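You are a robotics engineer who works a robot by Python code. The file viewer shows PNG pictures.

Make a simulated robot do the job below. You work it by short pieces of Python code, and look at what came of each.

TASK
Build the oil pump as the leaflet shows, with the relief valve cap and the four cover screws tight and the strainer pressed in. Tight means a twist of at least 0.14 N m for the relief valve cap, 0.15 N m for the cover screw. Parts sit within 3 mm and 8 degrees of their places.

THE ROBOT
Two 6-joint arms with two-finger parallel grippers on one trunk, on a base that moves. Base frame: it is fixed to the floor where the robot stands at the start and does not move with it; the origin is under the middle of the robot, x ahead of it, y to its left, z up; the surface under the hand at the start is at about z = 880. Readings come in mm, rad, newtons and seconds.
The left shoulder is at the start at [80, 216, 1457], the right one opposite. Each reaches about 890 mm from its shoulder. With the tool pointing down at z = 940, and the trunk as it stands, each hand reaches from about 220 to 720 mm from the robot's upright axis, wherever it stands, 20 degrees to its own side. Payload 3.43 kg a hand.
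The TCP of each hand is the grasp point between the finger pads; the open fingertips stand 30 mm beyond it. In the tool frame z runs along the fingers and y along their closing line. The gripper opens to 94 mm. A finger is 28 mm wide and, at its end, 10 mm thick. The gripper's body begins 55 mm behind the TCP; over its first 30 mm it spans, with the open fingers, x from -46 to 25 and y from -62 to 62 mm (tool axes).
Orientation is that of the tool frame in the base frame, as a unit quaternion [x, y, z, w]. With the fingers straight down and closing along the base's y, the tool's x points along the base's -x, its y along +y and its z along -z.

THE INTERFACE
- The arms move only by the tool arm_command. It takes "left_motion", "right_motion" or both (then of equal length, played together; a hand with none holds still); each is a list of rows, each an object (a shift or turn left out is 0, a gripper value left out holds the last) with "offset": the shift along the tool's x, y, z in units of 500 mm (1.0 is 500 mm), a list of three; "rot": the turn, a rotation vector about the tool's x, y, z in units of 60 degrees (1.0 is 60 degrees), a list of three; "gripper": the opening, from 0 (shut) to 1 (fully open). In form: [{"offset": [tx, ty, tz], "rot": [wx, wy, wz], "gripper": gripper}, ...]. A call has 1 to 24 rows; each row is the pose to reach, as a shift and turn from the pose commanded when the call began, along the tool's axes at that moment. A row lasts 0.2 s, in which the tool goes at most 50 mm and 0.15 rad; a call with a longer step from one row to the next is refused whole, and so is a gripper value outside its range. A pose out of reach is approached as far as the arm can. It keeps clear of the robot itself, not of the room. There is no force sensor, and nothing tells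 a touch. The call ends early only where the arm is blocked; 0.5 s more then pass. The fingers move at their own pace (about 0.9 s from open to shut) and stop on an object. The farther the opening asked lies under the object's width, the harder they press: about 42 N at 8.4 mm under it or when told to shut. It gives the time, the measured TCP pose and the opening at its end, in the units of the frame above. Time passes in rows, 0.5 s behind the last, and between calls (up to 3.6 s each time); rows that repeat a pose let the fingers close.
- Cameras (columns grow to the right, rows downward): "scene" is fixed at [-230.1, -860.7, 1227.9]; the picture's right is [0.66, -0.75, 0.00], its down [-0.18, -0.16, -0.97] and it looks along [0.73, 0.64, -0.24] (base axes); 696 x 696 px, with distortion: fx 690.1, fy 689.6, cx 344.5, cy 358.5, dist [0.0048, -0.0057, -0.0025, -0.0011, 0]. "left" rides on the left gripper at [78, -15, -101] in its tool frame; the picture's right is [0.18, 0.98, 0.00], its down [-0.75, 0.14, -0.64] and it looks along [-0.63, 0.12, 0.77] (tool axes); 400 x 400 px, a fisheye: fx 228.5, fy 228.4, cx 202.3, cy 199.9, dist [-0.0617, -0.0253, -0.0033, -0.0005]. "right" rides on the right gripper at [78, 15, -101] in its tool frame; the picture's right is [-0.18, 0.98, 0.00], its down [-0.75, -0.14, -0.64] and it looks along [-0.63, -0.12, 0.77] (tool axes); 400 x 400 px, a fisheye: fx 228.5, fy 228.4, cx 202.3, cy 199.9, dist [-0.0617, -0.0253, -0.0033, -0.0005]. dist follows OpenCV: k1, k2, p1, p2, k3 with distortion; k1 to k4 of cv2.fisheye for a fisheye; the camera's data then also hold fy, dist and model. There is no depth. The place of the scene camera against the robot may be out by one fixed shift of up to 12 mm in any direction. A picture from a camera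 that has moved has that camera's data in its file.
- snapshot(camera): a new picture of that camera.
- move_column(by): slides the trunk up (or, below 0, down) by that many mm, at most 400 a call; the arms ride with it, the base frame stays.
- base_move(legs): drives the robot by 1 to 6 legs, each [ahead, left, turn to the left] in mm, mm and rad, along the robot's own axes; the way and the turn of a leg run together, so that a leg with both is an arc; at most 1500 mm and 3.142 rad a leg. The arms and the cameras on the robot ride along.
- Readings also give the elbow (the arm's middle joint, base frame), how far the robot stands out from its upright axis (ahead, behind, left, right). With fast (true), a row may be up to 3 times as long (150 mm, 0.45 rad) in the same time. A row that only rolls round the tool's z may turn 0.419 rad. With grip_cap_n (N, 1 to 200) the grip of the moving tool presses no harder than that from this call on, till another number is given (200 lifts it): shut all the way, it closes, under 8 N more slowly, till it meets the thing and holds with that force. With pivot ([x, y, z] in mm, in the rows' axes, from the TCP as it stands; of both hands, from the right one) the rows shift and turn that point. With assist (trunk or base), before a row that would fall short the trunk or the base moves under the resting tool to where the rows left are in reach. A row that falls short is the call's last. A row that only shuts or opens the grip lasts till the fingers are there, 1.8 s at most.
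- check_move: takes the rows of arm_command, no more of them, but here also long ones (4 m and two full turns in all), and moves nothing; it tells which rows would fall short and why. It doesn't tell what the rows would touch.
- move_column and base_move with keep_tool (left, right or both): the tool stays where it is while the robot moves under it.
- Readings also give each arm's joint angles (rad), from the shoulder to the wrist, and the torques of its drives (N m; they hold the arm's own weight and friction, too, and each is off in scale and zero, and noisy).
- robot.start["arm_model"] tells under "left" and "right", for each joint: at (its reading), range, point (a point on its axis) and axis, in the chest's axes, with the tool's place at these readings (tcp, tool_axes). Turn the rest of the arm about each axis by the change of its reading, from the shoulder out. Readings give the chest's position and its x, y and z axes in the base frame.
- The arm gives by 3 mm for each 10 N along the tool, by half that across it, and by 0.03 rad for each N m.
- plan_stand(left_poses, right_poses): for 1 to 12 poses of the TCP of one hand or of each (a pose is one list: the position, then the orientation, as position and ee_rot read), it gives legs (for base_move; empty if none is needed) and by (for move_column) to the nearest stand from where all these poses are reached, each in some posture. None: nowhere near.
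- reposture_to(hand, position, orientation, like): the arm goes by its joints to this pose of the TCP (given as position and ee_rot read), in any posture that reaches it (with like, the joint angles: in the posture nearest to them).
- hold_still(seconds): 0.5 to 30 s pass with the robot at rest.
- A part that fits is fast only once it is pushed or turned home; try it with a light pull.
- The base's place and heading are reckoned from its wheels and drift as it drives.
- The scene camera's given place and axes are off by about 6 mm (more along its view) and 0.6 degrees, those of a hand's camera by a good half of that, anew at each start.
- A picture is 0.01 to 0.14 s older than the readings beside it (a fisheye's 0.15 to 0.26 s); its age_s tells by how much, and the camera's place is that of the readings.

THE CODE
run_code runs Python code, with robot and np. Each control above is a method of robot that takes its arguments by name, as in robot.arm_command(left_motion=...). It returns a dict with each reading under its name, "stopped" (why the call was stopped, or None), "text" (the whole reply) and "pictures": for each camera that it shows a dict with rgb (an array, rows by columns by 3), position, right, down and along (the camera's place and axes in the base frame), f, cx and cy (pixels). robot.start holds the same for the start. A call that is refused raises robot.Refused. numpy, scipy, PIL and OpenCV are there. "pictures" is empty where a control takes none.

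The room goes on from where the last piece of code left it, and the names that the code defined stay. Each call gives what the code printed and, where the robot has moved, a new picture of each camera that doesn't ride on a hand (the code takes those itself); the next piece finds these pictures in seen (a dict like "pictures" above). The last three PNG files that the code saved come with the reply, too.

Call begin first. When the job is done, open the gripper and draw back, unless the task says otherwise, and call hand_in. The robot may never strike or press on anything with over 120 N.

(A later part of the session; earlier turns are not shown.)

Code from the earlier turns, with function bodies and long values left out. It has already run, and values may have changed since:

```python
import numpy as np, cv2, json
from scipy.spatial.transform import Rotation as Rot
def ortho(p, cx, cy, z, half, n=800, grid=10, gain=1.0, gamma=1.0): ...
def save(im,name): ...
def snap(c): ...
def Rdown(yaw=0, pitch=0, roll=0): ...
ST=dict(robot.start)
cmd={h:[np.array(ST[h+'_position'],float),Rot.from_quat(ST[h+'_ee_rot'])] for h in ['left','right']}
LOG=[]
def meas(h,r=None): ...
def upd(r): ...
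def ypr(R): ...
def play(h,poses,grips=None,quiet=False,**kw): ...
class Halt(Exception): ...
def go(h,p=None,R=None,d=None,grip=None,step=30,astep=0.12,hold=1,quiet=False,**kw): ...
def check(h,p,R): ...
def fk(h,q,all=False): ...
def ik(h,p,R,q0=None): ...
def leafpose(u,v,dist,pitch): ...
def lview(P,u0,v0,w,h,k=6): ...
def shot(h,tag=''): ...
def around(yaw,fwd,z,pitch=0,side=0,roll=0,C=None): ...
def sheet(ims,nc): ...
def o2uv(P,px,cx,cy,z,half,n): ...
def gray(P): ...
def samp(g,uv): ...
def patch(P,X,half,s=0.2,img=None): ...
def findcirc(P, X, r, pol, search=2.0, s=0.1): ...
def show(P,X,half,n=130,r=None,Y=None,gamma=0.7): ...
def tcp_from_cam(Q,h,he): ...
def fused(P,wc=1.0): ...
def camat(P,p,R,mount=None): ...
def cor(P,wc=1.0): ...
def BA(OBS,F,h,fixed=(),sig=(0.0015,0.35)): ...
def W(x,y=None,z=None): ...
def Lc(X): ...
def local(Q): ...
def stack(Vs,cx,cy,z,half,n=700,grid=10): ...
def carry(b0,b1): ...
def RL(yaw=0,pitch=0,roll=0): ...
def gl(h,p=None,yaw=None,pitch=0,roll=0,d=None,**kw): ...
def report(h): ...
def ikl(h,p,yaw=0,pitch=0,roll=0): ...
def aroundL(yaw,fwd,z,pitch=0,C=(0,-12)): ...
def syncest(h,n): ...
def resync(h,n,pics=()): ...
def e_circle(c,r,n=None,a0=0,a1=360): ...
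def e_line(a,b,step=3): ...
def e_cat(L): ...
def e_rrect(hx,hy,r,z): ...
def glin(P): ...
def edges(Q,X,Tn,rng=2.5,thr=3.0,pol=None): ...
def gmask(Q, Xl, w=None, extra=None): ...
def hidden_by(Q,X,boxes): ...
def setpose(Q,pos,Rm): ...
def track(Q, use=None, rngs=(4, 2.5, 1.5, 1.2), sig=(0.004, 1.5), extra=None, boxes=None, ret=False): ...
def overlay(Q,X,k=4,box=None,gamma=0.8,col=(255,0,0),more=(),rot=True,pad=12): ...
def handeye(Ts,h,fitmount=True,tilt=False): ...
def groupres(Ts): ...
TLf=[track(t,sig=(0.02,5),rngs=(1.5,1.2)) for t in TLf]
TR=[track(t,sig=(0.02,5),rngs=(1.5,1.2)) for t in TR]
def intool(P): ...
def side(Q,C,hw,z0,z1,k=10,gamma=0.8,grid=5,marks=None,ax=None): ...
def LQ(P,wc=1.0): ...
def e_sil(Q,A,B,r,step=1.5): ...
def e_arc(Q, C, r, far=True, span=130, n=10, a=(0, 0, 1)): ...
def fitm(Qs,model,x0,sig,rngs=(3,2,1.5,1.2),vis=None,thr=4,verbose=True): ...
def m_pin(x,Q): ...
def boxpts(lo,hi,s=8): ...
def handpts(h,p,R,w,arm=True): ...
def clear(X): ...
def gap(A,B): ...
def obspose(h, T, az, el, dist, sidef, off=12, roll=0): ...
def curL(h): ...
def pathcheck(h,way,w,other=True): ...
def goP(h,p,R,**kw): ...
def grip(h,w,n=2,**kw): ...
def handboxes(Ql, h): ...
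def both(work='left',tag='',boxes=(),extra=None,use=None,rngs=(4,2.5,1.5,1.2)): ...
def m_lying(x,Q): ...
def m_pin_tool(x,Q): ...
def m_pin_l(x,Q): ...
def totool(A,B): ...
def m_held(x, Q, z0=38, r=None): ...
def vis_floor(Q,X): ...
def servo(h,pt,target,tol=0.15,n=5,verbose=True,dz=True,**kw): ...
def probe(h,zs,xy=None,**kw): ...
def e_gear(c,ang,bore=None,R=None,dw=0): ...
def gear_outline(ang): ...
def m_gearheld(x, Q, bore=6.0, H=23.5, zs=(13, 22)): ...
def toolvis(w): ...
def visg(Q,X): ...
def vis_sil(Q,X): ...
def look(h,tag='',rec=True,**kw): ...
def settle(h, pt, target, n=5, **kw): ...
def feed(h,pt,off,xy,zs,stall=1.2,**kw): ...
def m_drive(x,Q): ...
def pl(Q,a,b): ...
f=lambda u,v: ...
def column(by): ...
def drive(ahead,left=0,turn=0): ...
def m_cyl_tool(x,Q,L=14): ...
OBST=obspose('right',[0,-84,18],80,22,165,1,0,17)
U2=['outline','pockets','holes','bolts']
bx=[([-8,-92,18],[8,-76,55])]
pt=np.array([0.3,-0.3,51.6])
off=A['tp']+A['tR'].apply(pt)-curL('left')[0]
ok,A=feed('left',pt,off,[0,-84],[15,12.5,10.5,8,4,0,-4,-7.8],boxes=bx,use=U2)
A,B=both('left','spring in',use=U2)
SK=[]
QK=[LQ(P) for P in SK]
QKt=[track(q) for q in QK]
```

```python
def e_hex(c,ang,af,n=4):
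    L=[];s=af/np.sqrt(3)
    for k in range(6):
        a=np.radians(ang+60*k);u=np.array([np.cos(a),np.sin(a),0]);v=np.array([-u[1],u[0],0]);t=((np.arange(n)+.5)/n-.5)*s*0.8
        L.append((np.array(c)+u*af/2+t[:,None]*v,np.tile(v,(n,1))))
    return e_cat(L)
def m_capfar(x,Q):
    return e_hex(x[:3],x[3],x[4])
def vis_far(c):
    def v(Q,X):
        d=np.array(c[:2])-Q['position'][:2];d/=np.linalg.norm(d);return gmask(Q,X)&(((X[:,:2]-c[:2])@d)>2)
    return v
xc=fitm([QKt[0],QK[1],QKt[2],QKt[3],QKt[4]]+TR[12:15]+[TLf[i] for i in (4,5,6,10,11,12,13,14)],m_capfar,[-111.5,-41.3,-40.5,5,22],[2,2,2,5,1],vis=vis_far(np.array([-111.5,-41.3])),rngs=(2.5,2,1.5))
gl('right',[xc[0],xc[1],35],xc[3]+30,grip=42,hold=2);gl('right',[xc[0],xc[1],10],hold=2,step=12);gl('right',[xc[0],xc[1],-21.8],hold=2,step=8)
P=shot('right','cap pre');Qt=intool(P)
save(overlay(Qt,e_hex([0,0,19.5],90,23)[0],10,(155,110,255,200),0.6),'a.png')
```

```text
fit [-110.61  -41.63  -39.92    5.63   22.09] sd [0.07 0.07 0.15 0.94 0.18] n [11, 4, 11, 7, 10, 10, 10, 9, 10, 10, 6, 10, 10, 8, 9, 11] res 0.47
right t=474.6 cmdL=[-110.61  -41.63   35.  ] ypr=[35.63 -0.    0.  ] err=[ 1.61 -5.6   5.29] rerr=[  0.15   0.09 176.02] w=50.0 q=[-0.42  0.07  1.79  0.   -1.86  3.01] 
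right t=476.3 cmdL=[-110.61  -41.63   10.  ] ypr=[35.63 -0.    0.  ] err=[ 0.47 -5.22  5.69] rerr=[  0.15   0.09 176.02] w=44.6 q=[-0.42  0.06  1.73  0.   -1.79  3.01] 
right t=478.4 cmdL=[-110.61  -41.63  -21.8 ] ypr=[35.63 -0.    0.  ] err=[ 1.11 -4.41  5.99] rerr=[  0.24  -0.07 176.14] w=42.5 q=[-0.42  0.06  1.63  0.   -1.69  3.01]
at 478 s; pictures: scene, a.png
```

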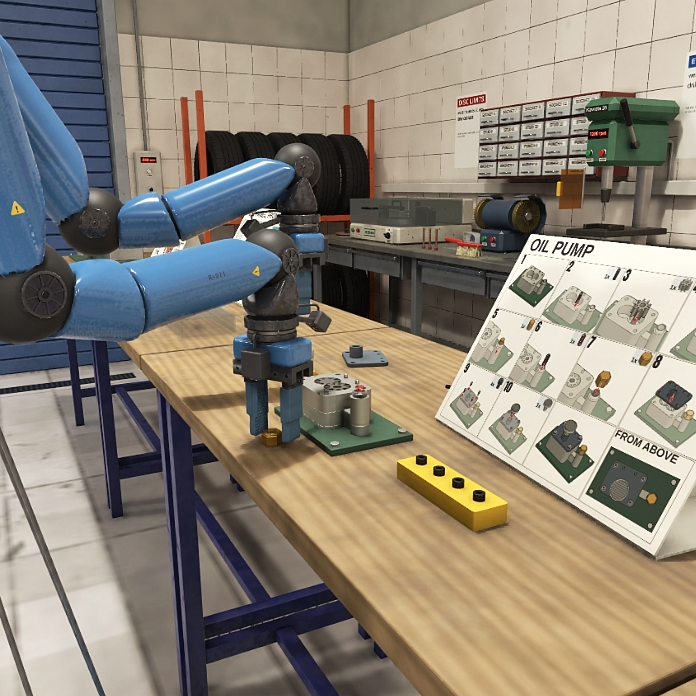

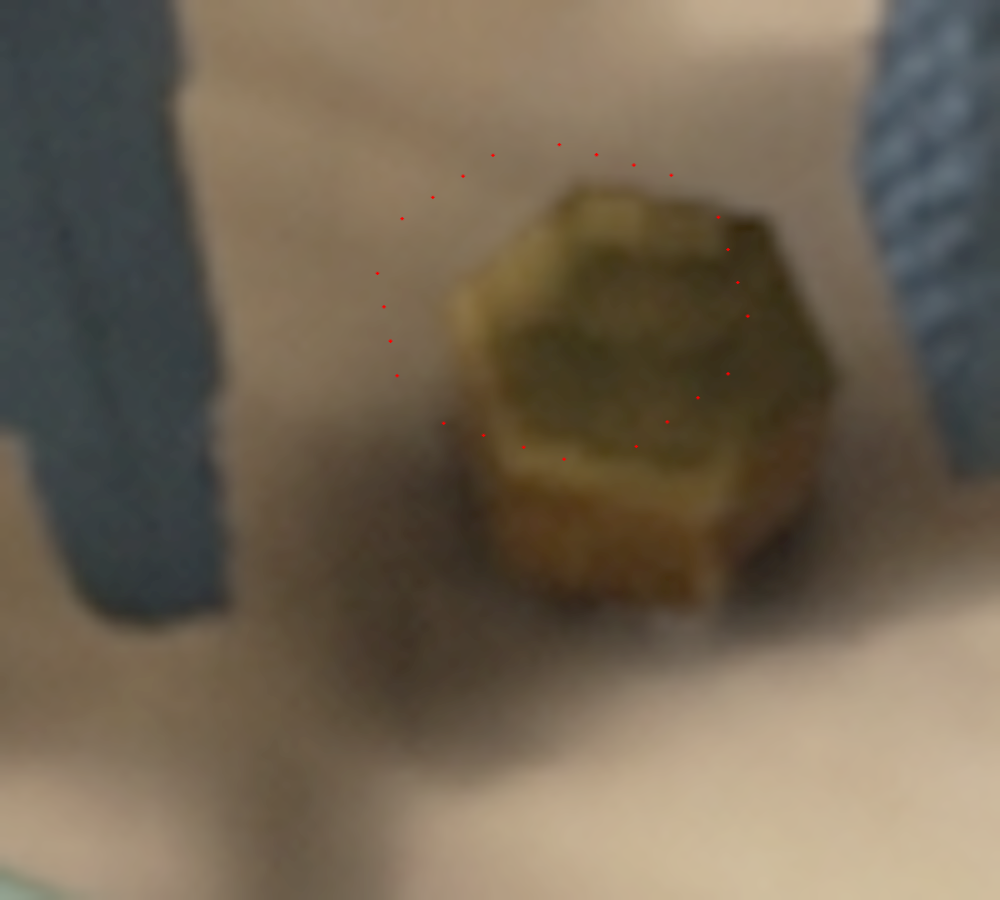

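```python
print(LOG[-3][3]['text'][:600]);print(LOG[-4][3]['text'][:300])
cmd['right']=list(meas('right'))
_play=play
def play(h,poses,grips=None,quiet=False,tolp=15,tolr=6,**kw):
    r=_play(h,poses,grips,quiet,**kw)
    p,R=meas(h)
    if 'short' in r['text'] or np.linalg.norm(p-cmd[h][0])>tolp or np.degrees((R*cmd[h][1].inv()).magnitude())>tolr:
        print(r['text'][:400]);report(h);cmd[h]=list(meas(h));raise Halt('fell short')
    return r
def curyaw(h):
    # unwrapped yaw in the pump frame from joints 1 and 7 (tool near vertical)
    q=ST[h+'_joint angles'];a=np.degrees(q[0]+q[6])*(1 if h=='left' else -1);y=ypr(curL(h)[1])[0]
    return y+360*np.round((a-y)/360)
def spin(h,to,dz=0,rate=0.3,grip=None,hold=1,quiet=True,pivot=None,**kw):
    # turn about the vertical through the tool point pivot, to the unwrapped yaw 'to'
    y0=curyaw(h);q7=ST[h+'_joint angles'][6]+np.radians(to-y0)*(1 if h=='left' else -1)
    assert abs(q7)<2.96,('q7',q7)
    p0,R0=cmd[h];c=p0+R0.apply(pivot if pivot is not None else [0,0,0])
    if pivot is not None or dz: rate=min(rate,0.145)
    n=int(max(1,np.ceil(abs(np.radians(to-y0))/rate)))
    poses=[]
    for i in range(1,n+1):
        Rz=Rot.from_euler('z',(to-y0)*i/n,degrees=True) if (pivot is not None or dz) else Rot.from_rotvec(-R0.apply([0,0,1.])*np.radians(to-y0)*i/n)
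        poses.append((c+Rz.apply(p0-c)+[0,0,dz*i/n],Rz*R0))
    poses+=[poses[-1]]*hold;m=max(1,int(2.6/rate))
    while poses:
        k=min(m,24) if len(poses)>min(m+hold,24) else len(poses);ch=poses[:k];poses=poses[k:]
        r=play(h,ch,[grip]*len(ch),quiet=quiet or bool(poses),**kw)
        if r['stopped']: cmd[h]=list(meas(h));raise Halt(r['stopped'])
    return r
gl('right',d=[0,0,45],step=10)
spin('right',35.6,quiet=False)
for p in ([-110.6,-41.6,35],[-110.6,-41.6,25],[-110.6,-41.6,15]): gl('right',p,35.6,hold=2)
resync('right',5)
```

```text
time_s: 474.6
left_position: [585.3, -65.0, 1037.5]
left_ee_rot: [0.199, 0.98, -0.002, 0.0]
left_width: 0.1
left_joint angles: [-0.101, 0.398, 0.0, 1.529, 0.003, -1.927, 0.099]
left_joint torques: [0.33, 16.68, -0.31, 4.93, -0.25, -0.01, -0.08]
left_elbow: [312.6, 85.8, 1168.3]
right_position: [368.4, -222.7, 978.1]
right_ee_rot: [0.997, 0.076, -0.001, 0.0]
right_width: 50.0
right_joint angles: [-0.419, 0.07, 0.0, 1.792, 0.002, -1.862, 3.011]
right_joint torques: [0.43, 10.76, -0.71, 6.42, -0.06, 0.1, -0.02]
right_elbow: [54.2, -230.0, 1127.6]
right hand out of reach, approached as far as the 
time_s: 473.6
left_position: [585.3, -65.0, 1037.4]
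left_ee_rot: [0.199, 0.98, -0.002, 0.0]
left_width: 0.1
left_joint angles: [-0.101, 0.398, 0.0, 1.529, 0.003, -1.927, 0.099]
left_joint torques: [0.89, 16.8, 0.12, 5.52, -0.25, -0.13, -0.16]
left_elbow: [312.6, 85.8, 1168.3]
right_position: [368.2,
right t=479.8 cmdL=[-109.51  -46.04   29.19] ypr=[-148.23    0.11   -0.12] err=[ 1.02 -0.87  0.5 ] rerr=[0. 0. 0.] w=42.5 q=[-0.42  0.07  1.76  0.   -1.83  3.01] 
right t=483.0 cmdL=[-109.51  -46.04   29.19] ypr=[35.6  -0.1   0.13] err=[-0.52  0.21 -0.9 ] rerr=[ 0.05 -0.1   0.19] w=42.5 q=[-0.42  0.07  1.76  0.   -1.83 -0.2 ] 
right t=483.7 cmdL=[-110.6  -41.6   35. ] ypr=[35.6 -0.   0. ] err=[ 0.65 -0.83 -1.11] rerr=[ 0.2   0.11 -0.03] w=42.5 q=[-0.43  0.07  1.77  0.   -1.84 -0.19] 
right t=484.4 cmdL=[-110.6  -41.6   25. ] ypr=[35.6 -0.   0. ] err=[ 0.06  0.55 -0.21] rerr=[ 0.2   0.11 -0.03] w=42.5 q=[-0.43  0.07  1.75  0.   -1.81 -0.18] 
right t=485.1 cmdL=[-110.6  -41.6   15. ] ypr=[35.6 -0.   0. ] err=[ 0.84  0.01 -0.11] rerr=[ 0.2   0.11 -0.03] w=42.5 q=[-0.43  0.06  1.72  0.   -1.78 -0.19] 
resync right 5 [ 0.18 -0.    0.07] [ 0.06  0.11 -0.6 ] sd [0.5  0.65 0.39]
at 485 s; pictures: scene
```

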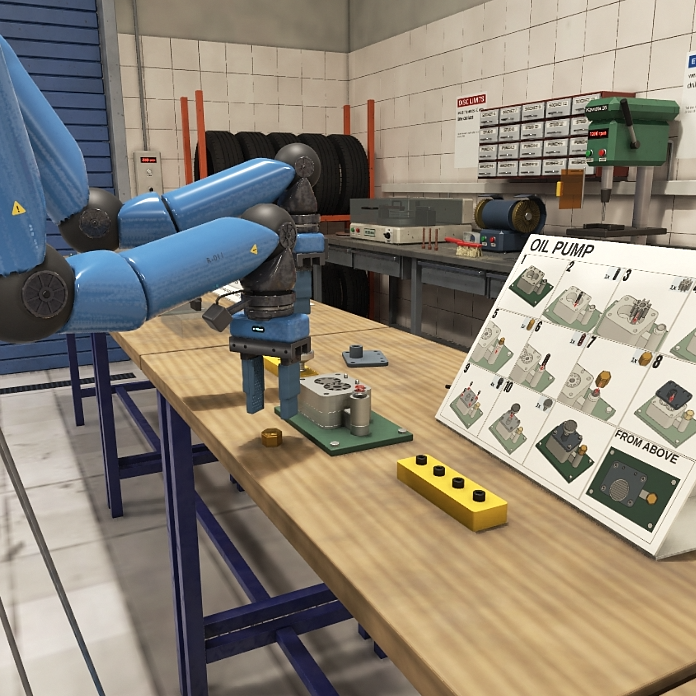

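```python
def play(h,poses,grips=None,quiet=False,tolp=15,tolr=6,**kw):
    r=_play(h,poses,grips,quiet,**kw)
    p,R=meas(h)
    if 'out of reach' in r['text'] or 'short' in r['text'] or np.linalg.norm(p-cmd[h][0])>tolp or np.degrees((R*cmd[h][1].inv()).magnitude())>tolr:
        print(r['text'][-400:]);report(h);cmd[h]=list(meas(h));raise Halt('fell short')
    return r
gl('right',[xc[0],xc[1],-21.8],35.6,hold=2,step=8)
P=shot('right','cap pre');Qt=intool(P)
xt=fitm([Qt],m_capfar,[0,0,19.5,90,22.1],[2,2,.3,5,.2],vis=vis_far(np.array([0,0])),rngs=(3,2,1.5),thr=2)
save(overlay(Qt,e_hex(xt[:3],xt[3],xt[4])[0],10,(155,110,255,200),0.6),'a.png')
```

```text
right t=486.6 cmdL=[-110.61  -41.63  -21.8 ] ypr=[35.6 -0.   0. ] err=[ 0.24 -1.08  0.99] rerr=[-0.2  -0.11 -0.03] w=42.5 q=[-0.43  0.05  1.62 -0.   -1.67 -0.18] 
fit [ 0.24  0.85 19.48 92.02 22.16] sd [0.35 0.23 0.3  2.9  0.2 ] n [9] res 0.19
at 487 s; pictures: scene, a.png
```

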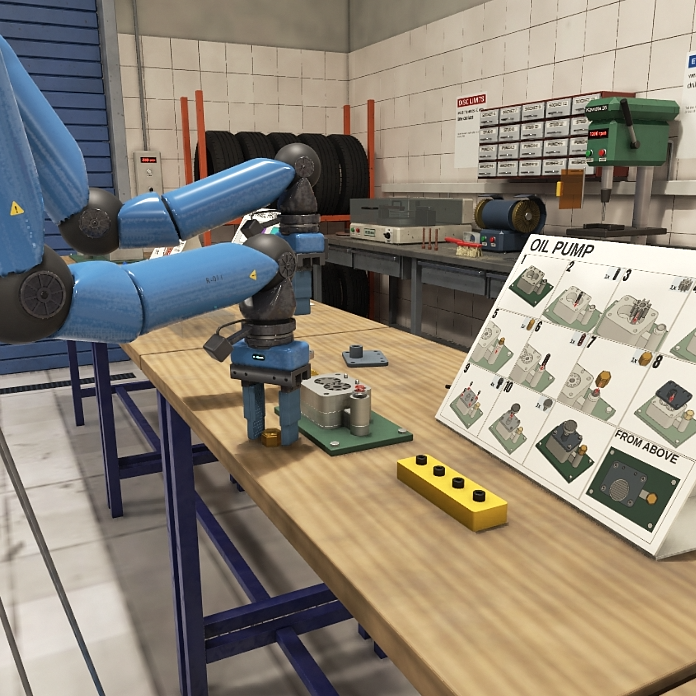

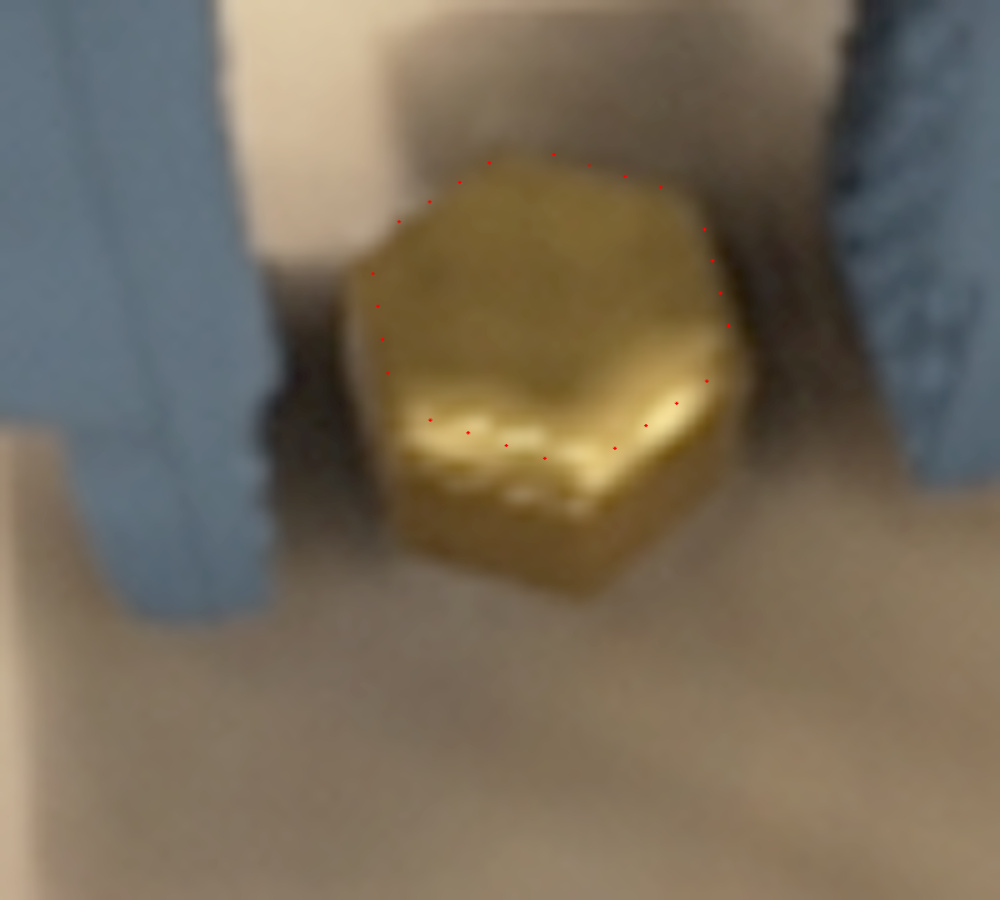

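```python
go('right',d=cmd['right'][1].apply([0.3,0.8,0]),hold=2,quiet=True)
grip('right',0,4,grip_cap_n=15)
gl('right',d=[0,0,6],step=3,hold=2);assert ST['right_width']>21
gl('right',[-100,-60,72],step=10,quiet=True);gl('right',[0,-84,72],0,step=10,astep=0.08,hold=2)
OBSK=obspose('left',[0,-84,16],-84,18,200,-1,0,12);B_=handpts('left',*OBSK,0)
print(OBSK[0],clear(B_),[gap(handpts('right',np.array([0,-84,40]),Rdown(y),40),B_) for y in range(-150,181,30)])
way=[([60,130,110],OBSK[1]),(OBSK[0]+[0,30,30],OBSK[1]),OBSK];pathcheck('left',way,0)
```

```text
right t=489.7 cmdL=[-111.32  -41.16  -21.8 ] ypr=[35.6 -0.   0. ] err=[ 0.71 -1.77  0.99] rerr=[-0.2  -0.11 -0.03] w=23.8 q=[-0.43  0.06  1.61 -0.   -1.67 -0.18] 
right t=490.7 cmdL=[-111.32  -41.16  -15.8 ] ypr=[35.6 -0.   0. ] err=[0.29 0.01 1.99] rerr=[-0.2  -0.11 -0.03] w=23.8 q=[-0.44  0.06  1.63 -0.   -1.69 -0.18] 
right t=495.6 cmdL=[  0. -84.  72.] ypr=[ 0. -0.  0.] err=[ 0.35 -1.23  0.59] rerr=[-0.09 -0.14 -0.13] w=23.8 q=[-0.25  0.33  1.55 -0.   -1.87  0.25] 
[68.41 20.44 52.76] {'body': 30, 'rackL': 33} [np.float64(66.3), np.float64(41.8), np.float64(30.5), np.float64(49.1), np.float64(53.3), np.float64(46.9), np.float64(57.0), np.float64(63.4), np.float64(50.6), np.float64(46.2), np.float64(53.4), np.float64(54.6)]
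path left joint margin 0.12 gap to other 62.7 {'body': 30, 'rackL': 33} q end [-0.03  0.52  0.    0.73  1.31 -1.35 -0.48]
at 496 s; pictures: scene
```

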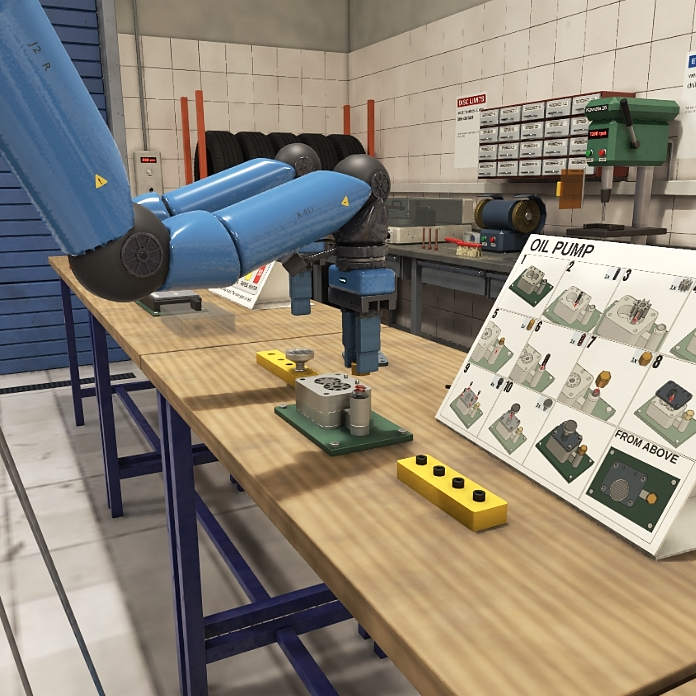

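```python
for p,R in way: goP('left',p,R,grip=0,step=20,quiet=True)
report('left')
gl('right',[0,-84,64],0,step=6,hold=2,quiet=True)
WORK='right';PAIRS=[];bx=[([-15,-99,22],[15,-69,48])]
for yw in (0,45,90,135,178):
    spin('right',yw,rate=0.2,hold=2);PAIRS.append(both('right','cap',boxes=bx,use=U2));print(ST['right_joint torques'][6],ST['right_width'])
save(sheet([side(b,(0,-84),22,0,50,11) for a,b in PAIRS],3),'b.png')
```

```text
left t=500.9 cmdL=[68.41 20.44 52.76] ypr=[  2.24  11.4  -71.62] err=[0.13 1.59 0.23] rerr=[-0.    0.34 -0.06] w=0.1 q=[-0.03  0.53  0.72  1.31 -1.35 -0.48] 
work tcp [  1.22 -85.15  65.49] [ 0.12  0.09 -0.3 ] (272, 0.25) vs cmd [ 1.22 -1.15  1.49] | obs [ 0.2   0.86 -0.93] (255, 0.15)
-0.04 23.8
work tcp [  1.02 -84.96  65.54] [44.33  0.15 -0.17] (165, 0.3) vs cmd [ 1.02 -0.96  1.54] | obs [ 0.22  0.84 -0.93] (255, 0.14)
0.02 23.8
work tcp [ -0.07 -85.18  66.21] [89.43 -0.45 -0.23] (42, 0.24) vs cmd [-0.07 -1.18  2.21] | obs [ 0.07  0.84 -0.85] (253, 0.11)
-0.02 23.8
work tcp [  0.53 -85.1   66.16] [134.42  -0.62  -0.07] (115, 0.26) vs cmd [ 0.53 -1.1   2.16] | obs [ 0.2   0.85 -0.92] (256, 0.13)
-0.02 23.8
work tcp [ -0.02 -85.35  66.16] [177.49  -0.51   0.14] (238, 0.27) vs cmd [-0.02 -1.35  2.16] | obs [ 0.21  0.85 -0.95] (256, 0.24)
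-0.03 23.8
at 508 s; pictures: scene, b.png
```

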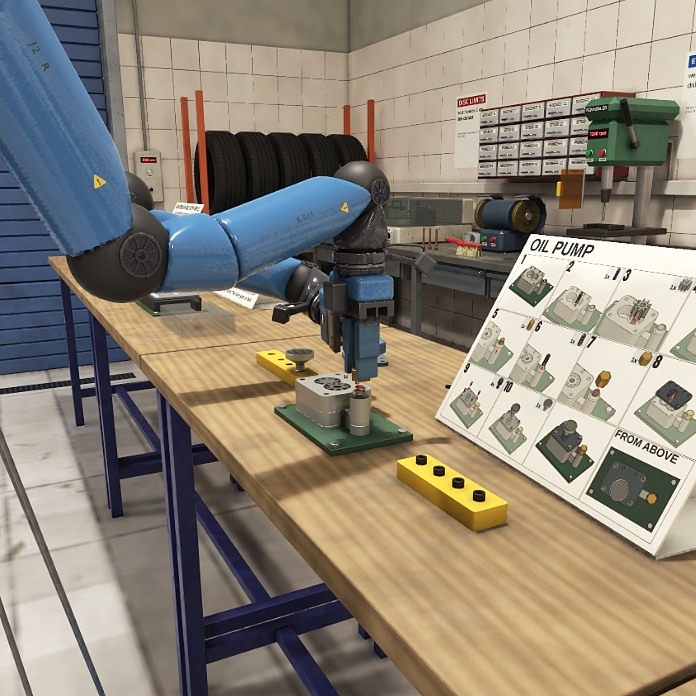

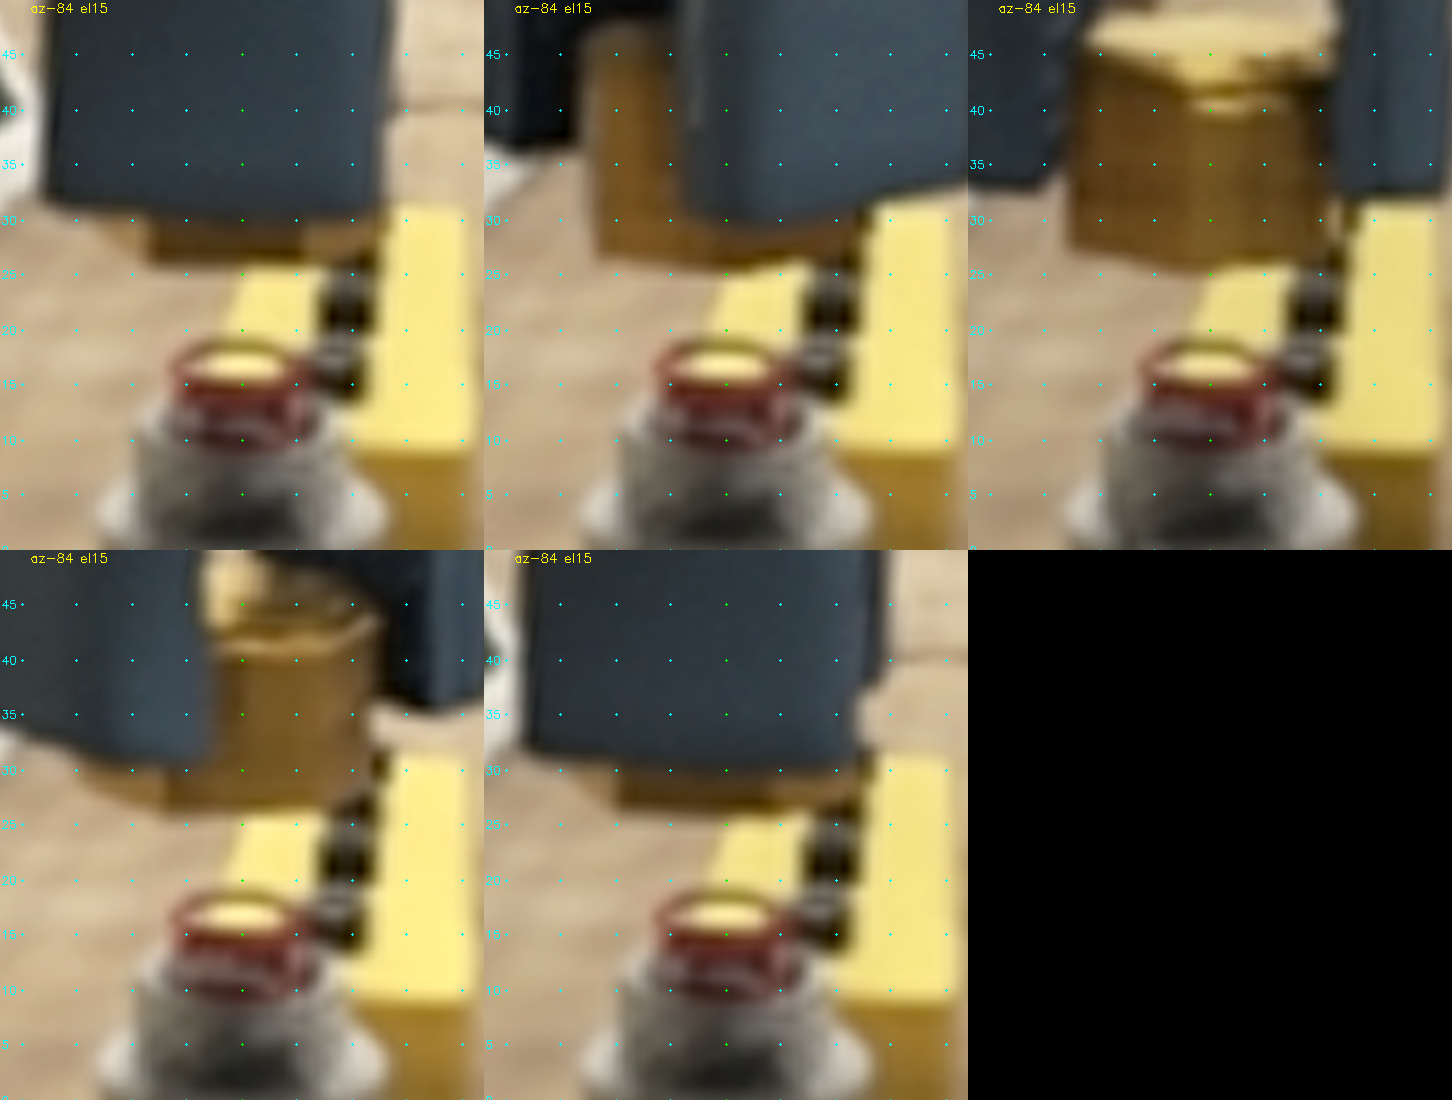

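```python
def m_caph(x,Q):
    # x: bottom centre xyz, angle ; own camera: far top edges, observer: near bottom edges and upright edges
    c=np.array(x[:3]);X,Tn=e_hex(c,x[3],24.0,6);L=[(X,Tn)]
    for k in range(6):
        a=np.radians(x[3]+30+60*k);L.append((c+[13.8*np.cos(a),13.8*np.sin(a),0]-np.array([0.8,1.6,2.4,3.2,6,9])[:,None]*[0,0,1.],np.tile([0,0,1.],(6,1))))
    return e_cat(L)
def vis_caph(Q,X):
    d=Q['position'][:2]/np.linalg.norm(Q['position'][:2]);v=toolvis(24)(Q,X);dd=(X[:,:2]-[1,0])@d
    v[:36]&=dd[:36]>3;v[36:]&=dd[36:]>-4;return v
QT=[totool(a,b) for a,b in PAIRS];good=[QT[i] for i in (0,1,3,4)]
xch=fitm(good,m_caph,[1,0,37,90],[2,.5,2,1],vis=vis_caph,rngs=(2,1.5,1.2))
for q in QT: fitm([q],m_caph,xch,[1,1,1,.1],vis=vis_caph,rngs=(2,1.5,1.2))
save(sheet([cv2.resize(overlay(q,m_caph(xch,q)[0][vis_caph(q,m_caph(xch,q)[0])],10),(400,500)) for q in QT[:4]],4),'a.png')
```

```text
fit [ 0.71 -0.67 37.44 89.81] sd [0.05 0.09 0.04 0.31] n [27, 20, 29, 24] res 0.23
fit [ 0.83 -0.78 37.24 89.83] sd [0.11 0.83 0.25 0.1 ] n [26] res 0.28
fit [ 0.07  0.86 37.03 89.82] sd [0.73 0.97 0.34 0.1 ] n [23] res 0.38
fit [ 0.19 -0.43 37.93 89.82] sd [0.95 0.18 0.28 0.1 ] n [27] res 0.14
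fit [ 0.36 -0.74 37.41 89.83] sd [0.7  0.57 0.27 0.1 ] n [28] res 0.26
fit [ 0.45 -1.65 37.24 89.82] sd [0.23 1.18 0.35 0.1 ] n [26] res 0.26
at 508 s; pictures: a.png
```

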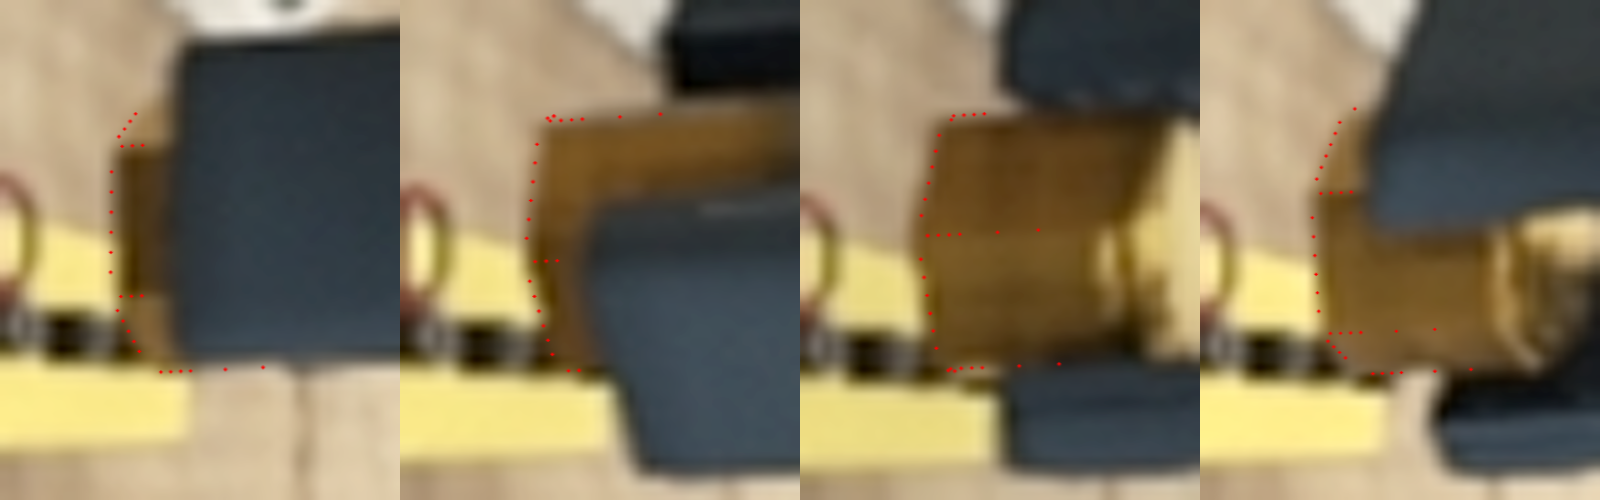

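```python
pt=np.array([0.65,-0.45,37.4]);bx=[([-15,-99,8],[15,-69,42])]
gl('right',d=[-0.6,0.9,-6],step=4,quiet=True)
off=settle('right',pt,[0,-84,21],5,boxes=bx,use=U2)
ok,A=feed('right',pt,off,[0,-84],[18,16,14,13,12,11,10,9,8,7,6,5],stall=1.5,boxes=bx,use=U2)
B=look('left',boxes=handboxes(None,'right')+bx,use=U2)
save(sheet([side(t,(0,-84),22,-10,40,16) for t in (A,B)],2),'b.png')
```

```text
at [  0.76 -84.48  24.35] [177.94  -0.5    0.15] (233, 0.27)
 at [  0.5  -84.02  19.27] [177.96  -0.52   0.12] (231, 0.28)
 at [ -0.16 -83.61  19.87] [177.94  -0.48   0.11] (235, 0.28)
 at [  0.1  -83.58  20.32] [177.86  -0.43   0.08] (233, 0.28)
 at [  0.35 -83.56  20.75] [177.9   -0.37   0.09] (232, 0.28)
 offset [  1.65  -1.07 -35.28] sd [0.22 0.28 0.83]
 aim 18.0 at [  0.02 -83.62  17.56] [177.91  -0.48   0.09] (236, 0.29) 23.8 [15.02  7.34  0.05 -0.1 ]
 aim 16.0 at [  0.2  -83.56  16.2 ] [177.88  -0.51   0.11] (232, 0.28) 23.8 [15.03  6.99  0.06 -0.05]
 aim 14.0 at [  0.47 -83.65  13.71] [177.89  -0.43   0.13] (229, 0.27) 23.8 [14.73  7.47  0.07 -0.04]
 aim 13.0 at [  0.64 -83.71  13.16] [177.89  -0.41   0.1 ] (228, 0.28) 23.8 [15.01  7.17  0.14 -0.02]
 aim 12.0 at [ -0.19 -84.08  12.24] [177.88  -0.49   0.05] (229, 0.28) 23.8 [15.81  6.69  0.13 -0.04]
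 aim 11.0 at [  0.27 -83.67  11.36] [177.89  -0.46   0.09] (229, 0.27) 23.8 [15.09  7.2   0.12 -0.02]
 aim 10.0 at [ -0.3  -83.91   9.72] [177.86  -0.55   0.05] (228, 0.27) 23.8 [15.54  7.65  0.26 -0.06]
 aim 9.0 at [ -0.11 -83.63   9.21] [177.87  -0.58   0.03] (228, 0.27) 23.8 [15.4   7.01  0.19 -0.03]
 aim 8.0 at [ -0.1  -83.64   9.2 ] [177.89  -0.59  -0.01] (227, 0.27) 23.8 [13.1   6.53  0.13 -0.05]
 aim 7.0 at [ -0.09 -83.63   9.22] [177.87  -0.62   0.02] (227, 0.28) 23.8 [13.1   5.61  0.35 -0.04]
at 519 s; pictures: scene, b.png
```

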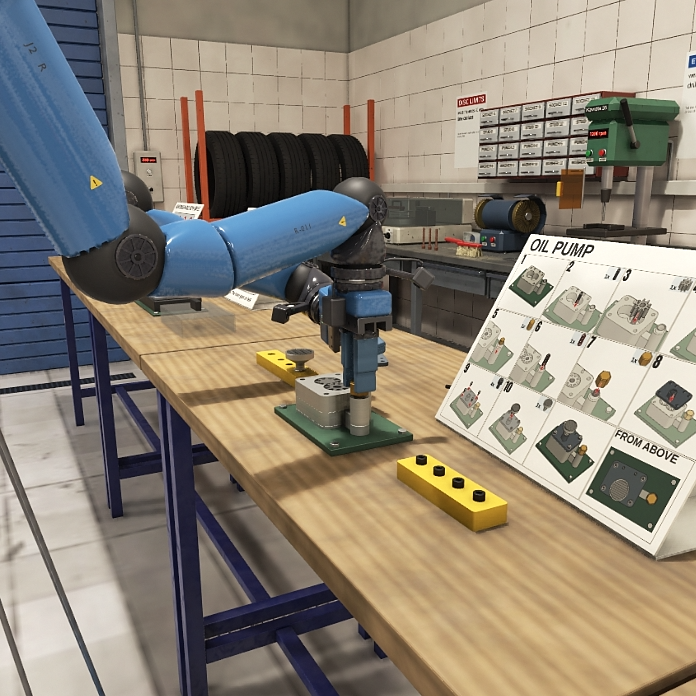

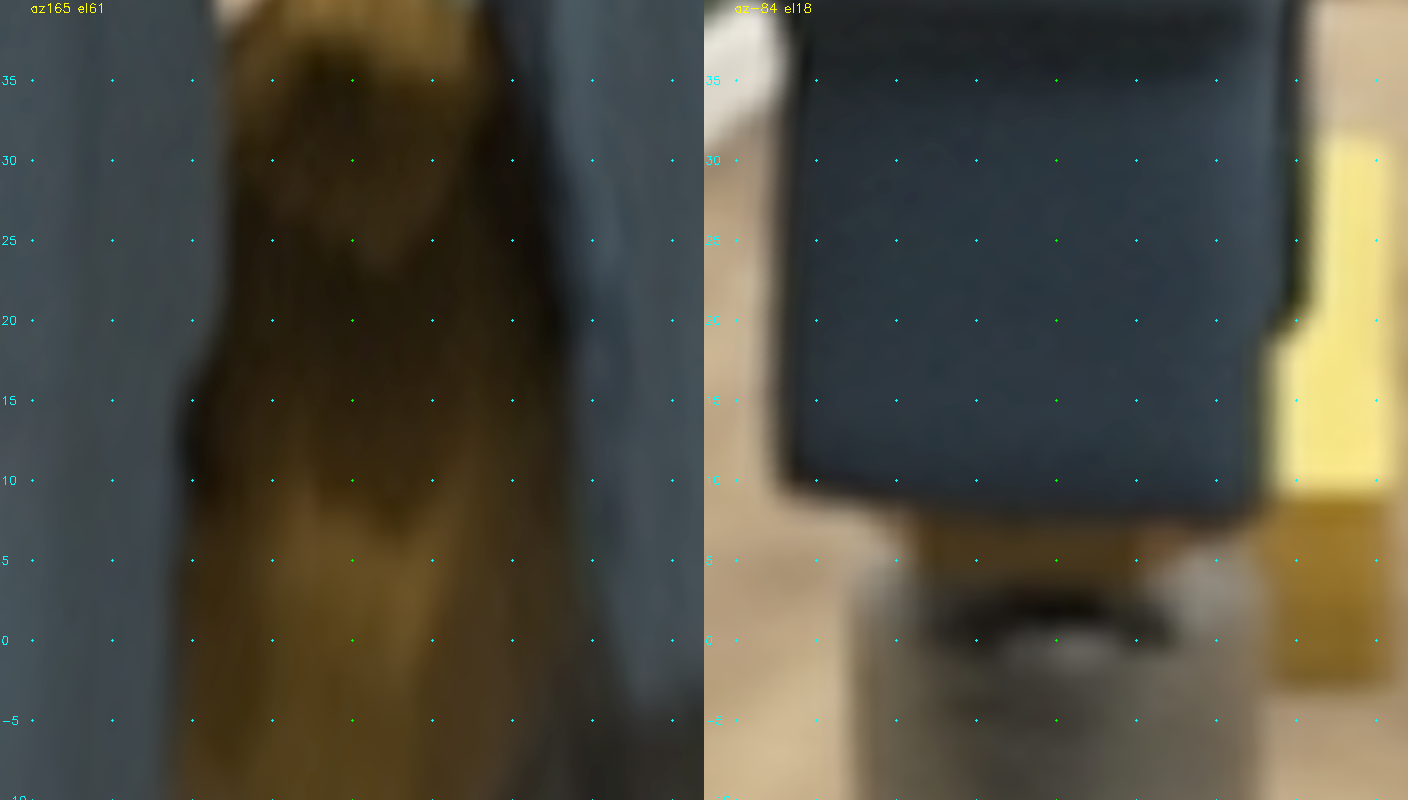

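```python
def t7(h,n=1):
    v=[ST[h+'_joint torques'][6]]
    for i in range(n-1): upd(robot.hold_still(seconds=0.5));v.append(ST[h+'_joint torques'][6])
    return np.mean(v)
def status(h,n=1,**kw):
    A=look(h,**kw);tq=t7(h,n);rz=np.degrees((meas(h)[1]*cmd[h][1].inv()).as_rotvec())[2]
    print('yaw %.0f cmdz %.1f'%(curyaw(h),curL(h)[0][2]),'trk',A['tp'],A['fit'][0],'meas',Lc(meas(h)[0]),'lag %.2f'%rz,'w',ST[h+'_width'],'tq',np.array(ST[h+'_joint torques'])[[1,3,5]],'t7 %.3f'%tq)
    return A,tq,rz
Bs=[]
for k in range(5):
    spin('right',curyaw('right')-24,rate=0.15,hold=1)
    A,tq,rz=status('right',3,boxes=bx,use=U2);Bs.append(look('left',boxes=handboxes(None,'right')+bx,use=U2))
    if abs(tq+0.05)>0.2 or ST['right_width']>24.3: break
save(sheet([side(b,(0,-84),22,-5,35,12) for b in Bs],3),'b.png')
```

```text
yaw 154 cmdz 42.3 trk [ -1.37 -83.64  46.41] 169 meas [ -1.18 -81.86  44.99] lag -0.09 w 23.8 tq [12.8   5.46  0.08] t7 -0.007
yaw 130 cmdz 42.3 trk [ -9.1  -80.38  41.11] 44 meas [ -1.04 -81.69  44.79] lag 0.02 w 23.8 tq [12.67  5.65  0.09] t7 0.007
yaw 106 cmdz 42.3 trk [ -0.47 -82.34  53.4 ] 22 meas [ -0.89 -81.52  44.69] lag 0.20 w 23.8 tq [12.72  5.87  0.09] t7 -0.017
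yaw 82 cmdz 42.3 trk [ -0.41 -82.78  46.26] 50 meas [ -0.92 -84.02  44.59] lag 0.01 w 23.8 tq [12.24  5.49 -0.43] t7 -0.033
yaw 58 cmdz 42.3 trk [  0.03 -82.98  45.79] 100 meas [ -0.7  -84.04  44.39] lag -0.04 w 23.8 tq [12.04  6.07 -0.36] t7 -0.017
at 529 s; pictures: scene, b.png
```

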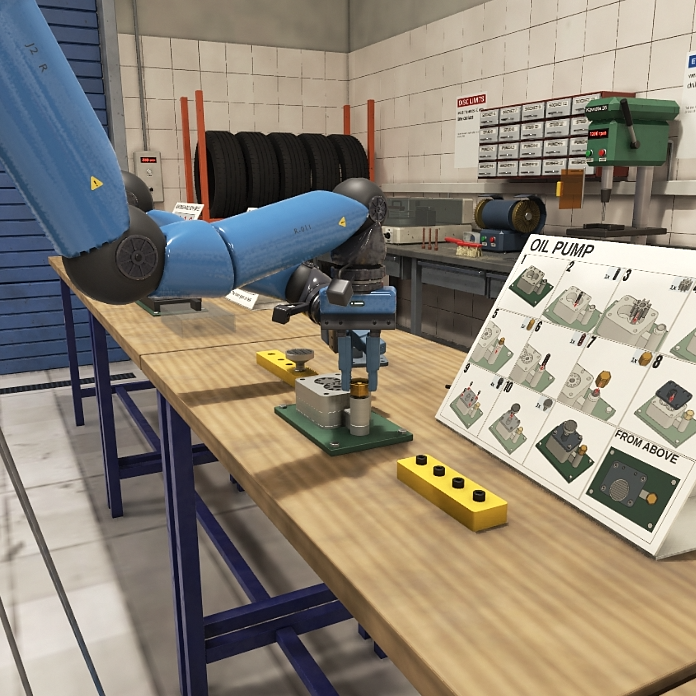

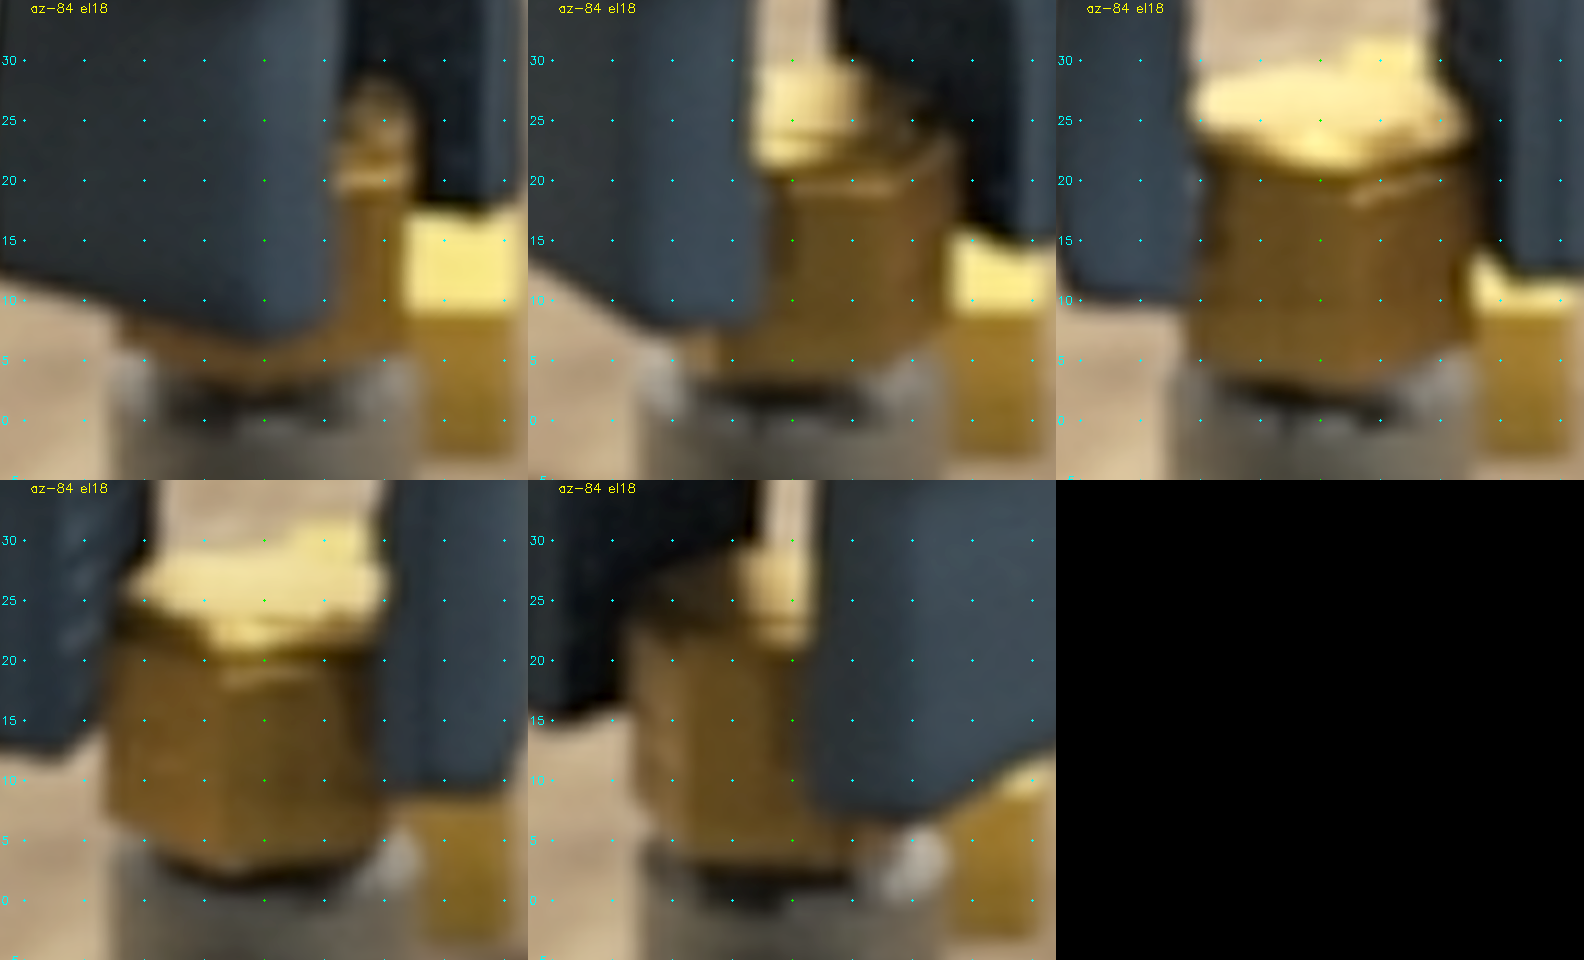

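```python
grip('right',0,2,grip_cap_n=10)
def brief(h,n=1):
    tq=t7(h,n);rz=np.degrees((meas(h)[1]*cmd[h][1].inv()).as_rotvec())[2]
    print('yaw %.0f cmdz %.1f'%(curyaw(h),curL(h)[0][2]),'meas',Lc(meas(h)[0]),'lag %.2f'%rz,'w',ST[h+'_width'],'tq',np.array(ST[h+'_joint torques'])[[1,3,5]],'t7 %.3f'%tq);return tq,rz
while curyaw('right')>-138:
    spin('right',curyaw('right')-12,rate=0.11,hold=1)
    tq,rz=brief('right',2)
    if tq>0.11 or ST['right_width']>24.3: break
A,tq,rz=status('right',3,boxes=bx,use=U2);B=look('left',boxes=handboxes(None,'right')+bx,use=U2)
save(side(B,(0,-84),22,-5,35,14),'b.png')
```

```text
right t=529.5 cmdL=[ -1.65 -82.93  42.28] ypr=[58. -0.  0.] err=[ 0.96 -1.1   2.12] rerr=[-0.04 -0.48 -0.04] w=23.8 q=[-0.26  0.31  1.48 -0.01 -1.78 -0.75] 
yaw 46 cmdz 42.3 meas [ -0.49 -84.28  44.29] lag 0.01 w 23.8 tq [12.71  5.32 -0.47] t7 -0.025
yaw 34 cmdz 42.3 meas [ -0.45 -84.37  44.09] lag -0.15 w 23.8 tq [11.96  5.79 -0.39] t7 -0.130
yaw 22 cmdz 42.3 meas [ -0.13 -83.58  43.49] lag -0.09 w 23.8 tq [12.4   5.55 -0.47] t7 -0.025
yaw 10 cmdz 42.3 meas [ -0.17 -83.49  43.39] lag -0.03 w 23.8 tq [12.38  5.55 -0.46] t7 -0.035
yaw -2 cmdz 42.3 meas [ -0.18 -83.71  43.29] lag -0.02 w 23.8 tq [12.26  5.51 -0.51] t7 -0.020
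yaw -14 cmdz 42.3 meas [ -0.2  -83.94  43.19] lag -0.04 w 23.8 tq [12.99  5.98 -0.57] t7 -0.055
yaw -26 cmdz 42.3 meas [ -0.29 -83.98  43.19] lag 0.16 w 23.8 tq [13.05  5.95 -0.52] t7 0.015
yaw -38 cmdz 42.3 meas [ -0.34 -84.11  43.09] lag 0.01 w 23.8 tq [13.1  6.  -0.5] t7 -0.035
yaw -50 cmdz 42.3 meas [ -0.43 -84.15  42.99] lag -0.07 w 23.8 tq [12.47  6.1  -0.52] t7 -0.025
yaw -62 cmdz 42.3 meas [ -0.93 -83.49  44.19] lag -0.12 w 23.8 tq [12.56  6.22 -0.56] t7 -0.005
yaw -74 cmdz 42.3 meas [ -1.06 -83.43  44.09] lag -0.20 w 23.8 tq [12.6   6.29 -0.6 ] t7 -0.025
yaw -86 cmdz 42.3 meas [ -1.19 -83.38  43.99] lag -0.28 w 23.8 tq [12.38  6.34 -0.48] t7 -0.055
yaw -98 cmdz 42.3 meas [ -1.32 -83.33  43.99] lag 0.11 w 23.8 tq [13.    6.02 -0.3 ] t7 0.000
yaw -110 cmdz 42.3 meas [ -1.36 -83.23  43.89] lag -0.03 w 23.8 tq [13.13  6.1  -0.3 ] t7 0.010
yaw -122 cmdz 42.3 meas [ -1.49 -83.18  43.89] lag -0.15 w 23.8 tq [13.52  5.85 -0.3 ] t7 -0.025
yaw -134 cmdz 42.3 meas [ -2.03 -83.95  43.39] lag 0.01 w 23.8 tq [12.97  6.05 -0.3 ] t7 -0.035
yaw -146 cmdz 42.3 meas [ -2.26 -83.94  43.39] lag -0.15 w 23.8 tq [13.21  6.36 -0.32] t7 -0.040
yaw -146 cmdz 42.3 trk [ -0.83 -84.18  44.66] 270 meas [ -2.26 -83.94  43.39] lag -0.15 w 23.8 tq [13.16  6.21 -0.31] t7 -0.040
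at 551 s; pictures: scene, b.png
```

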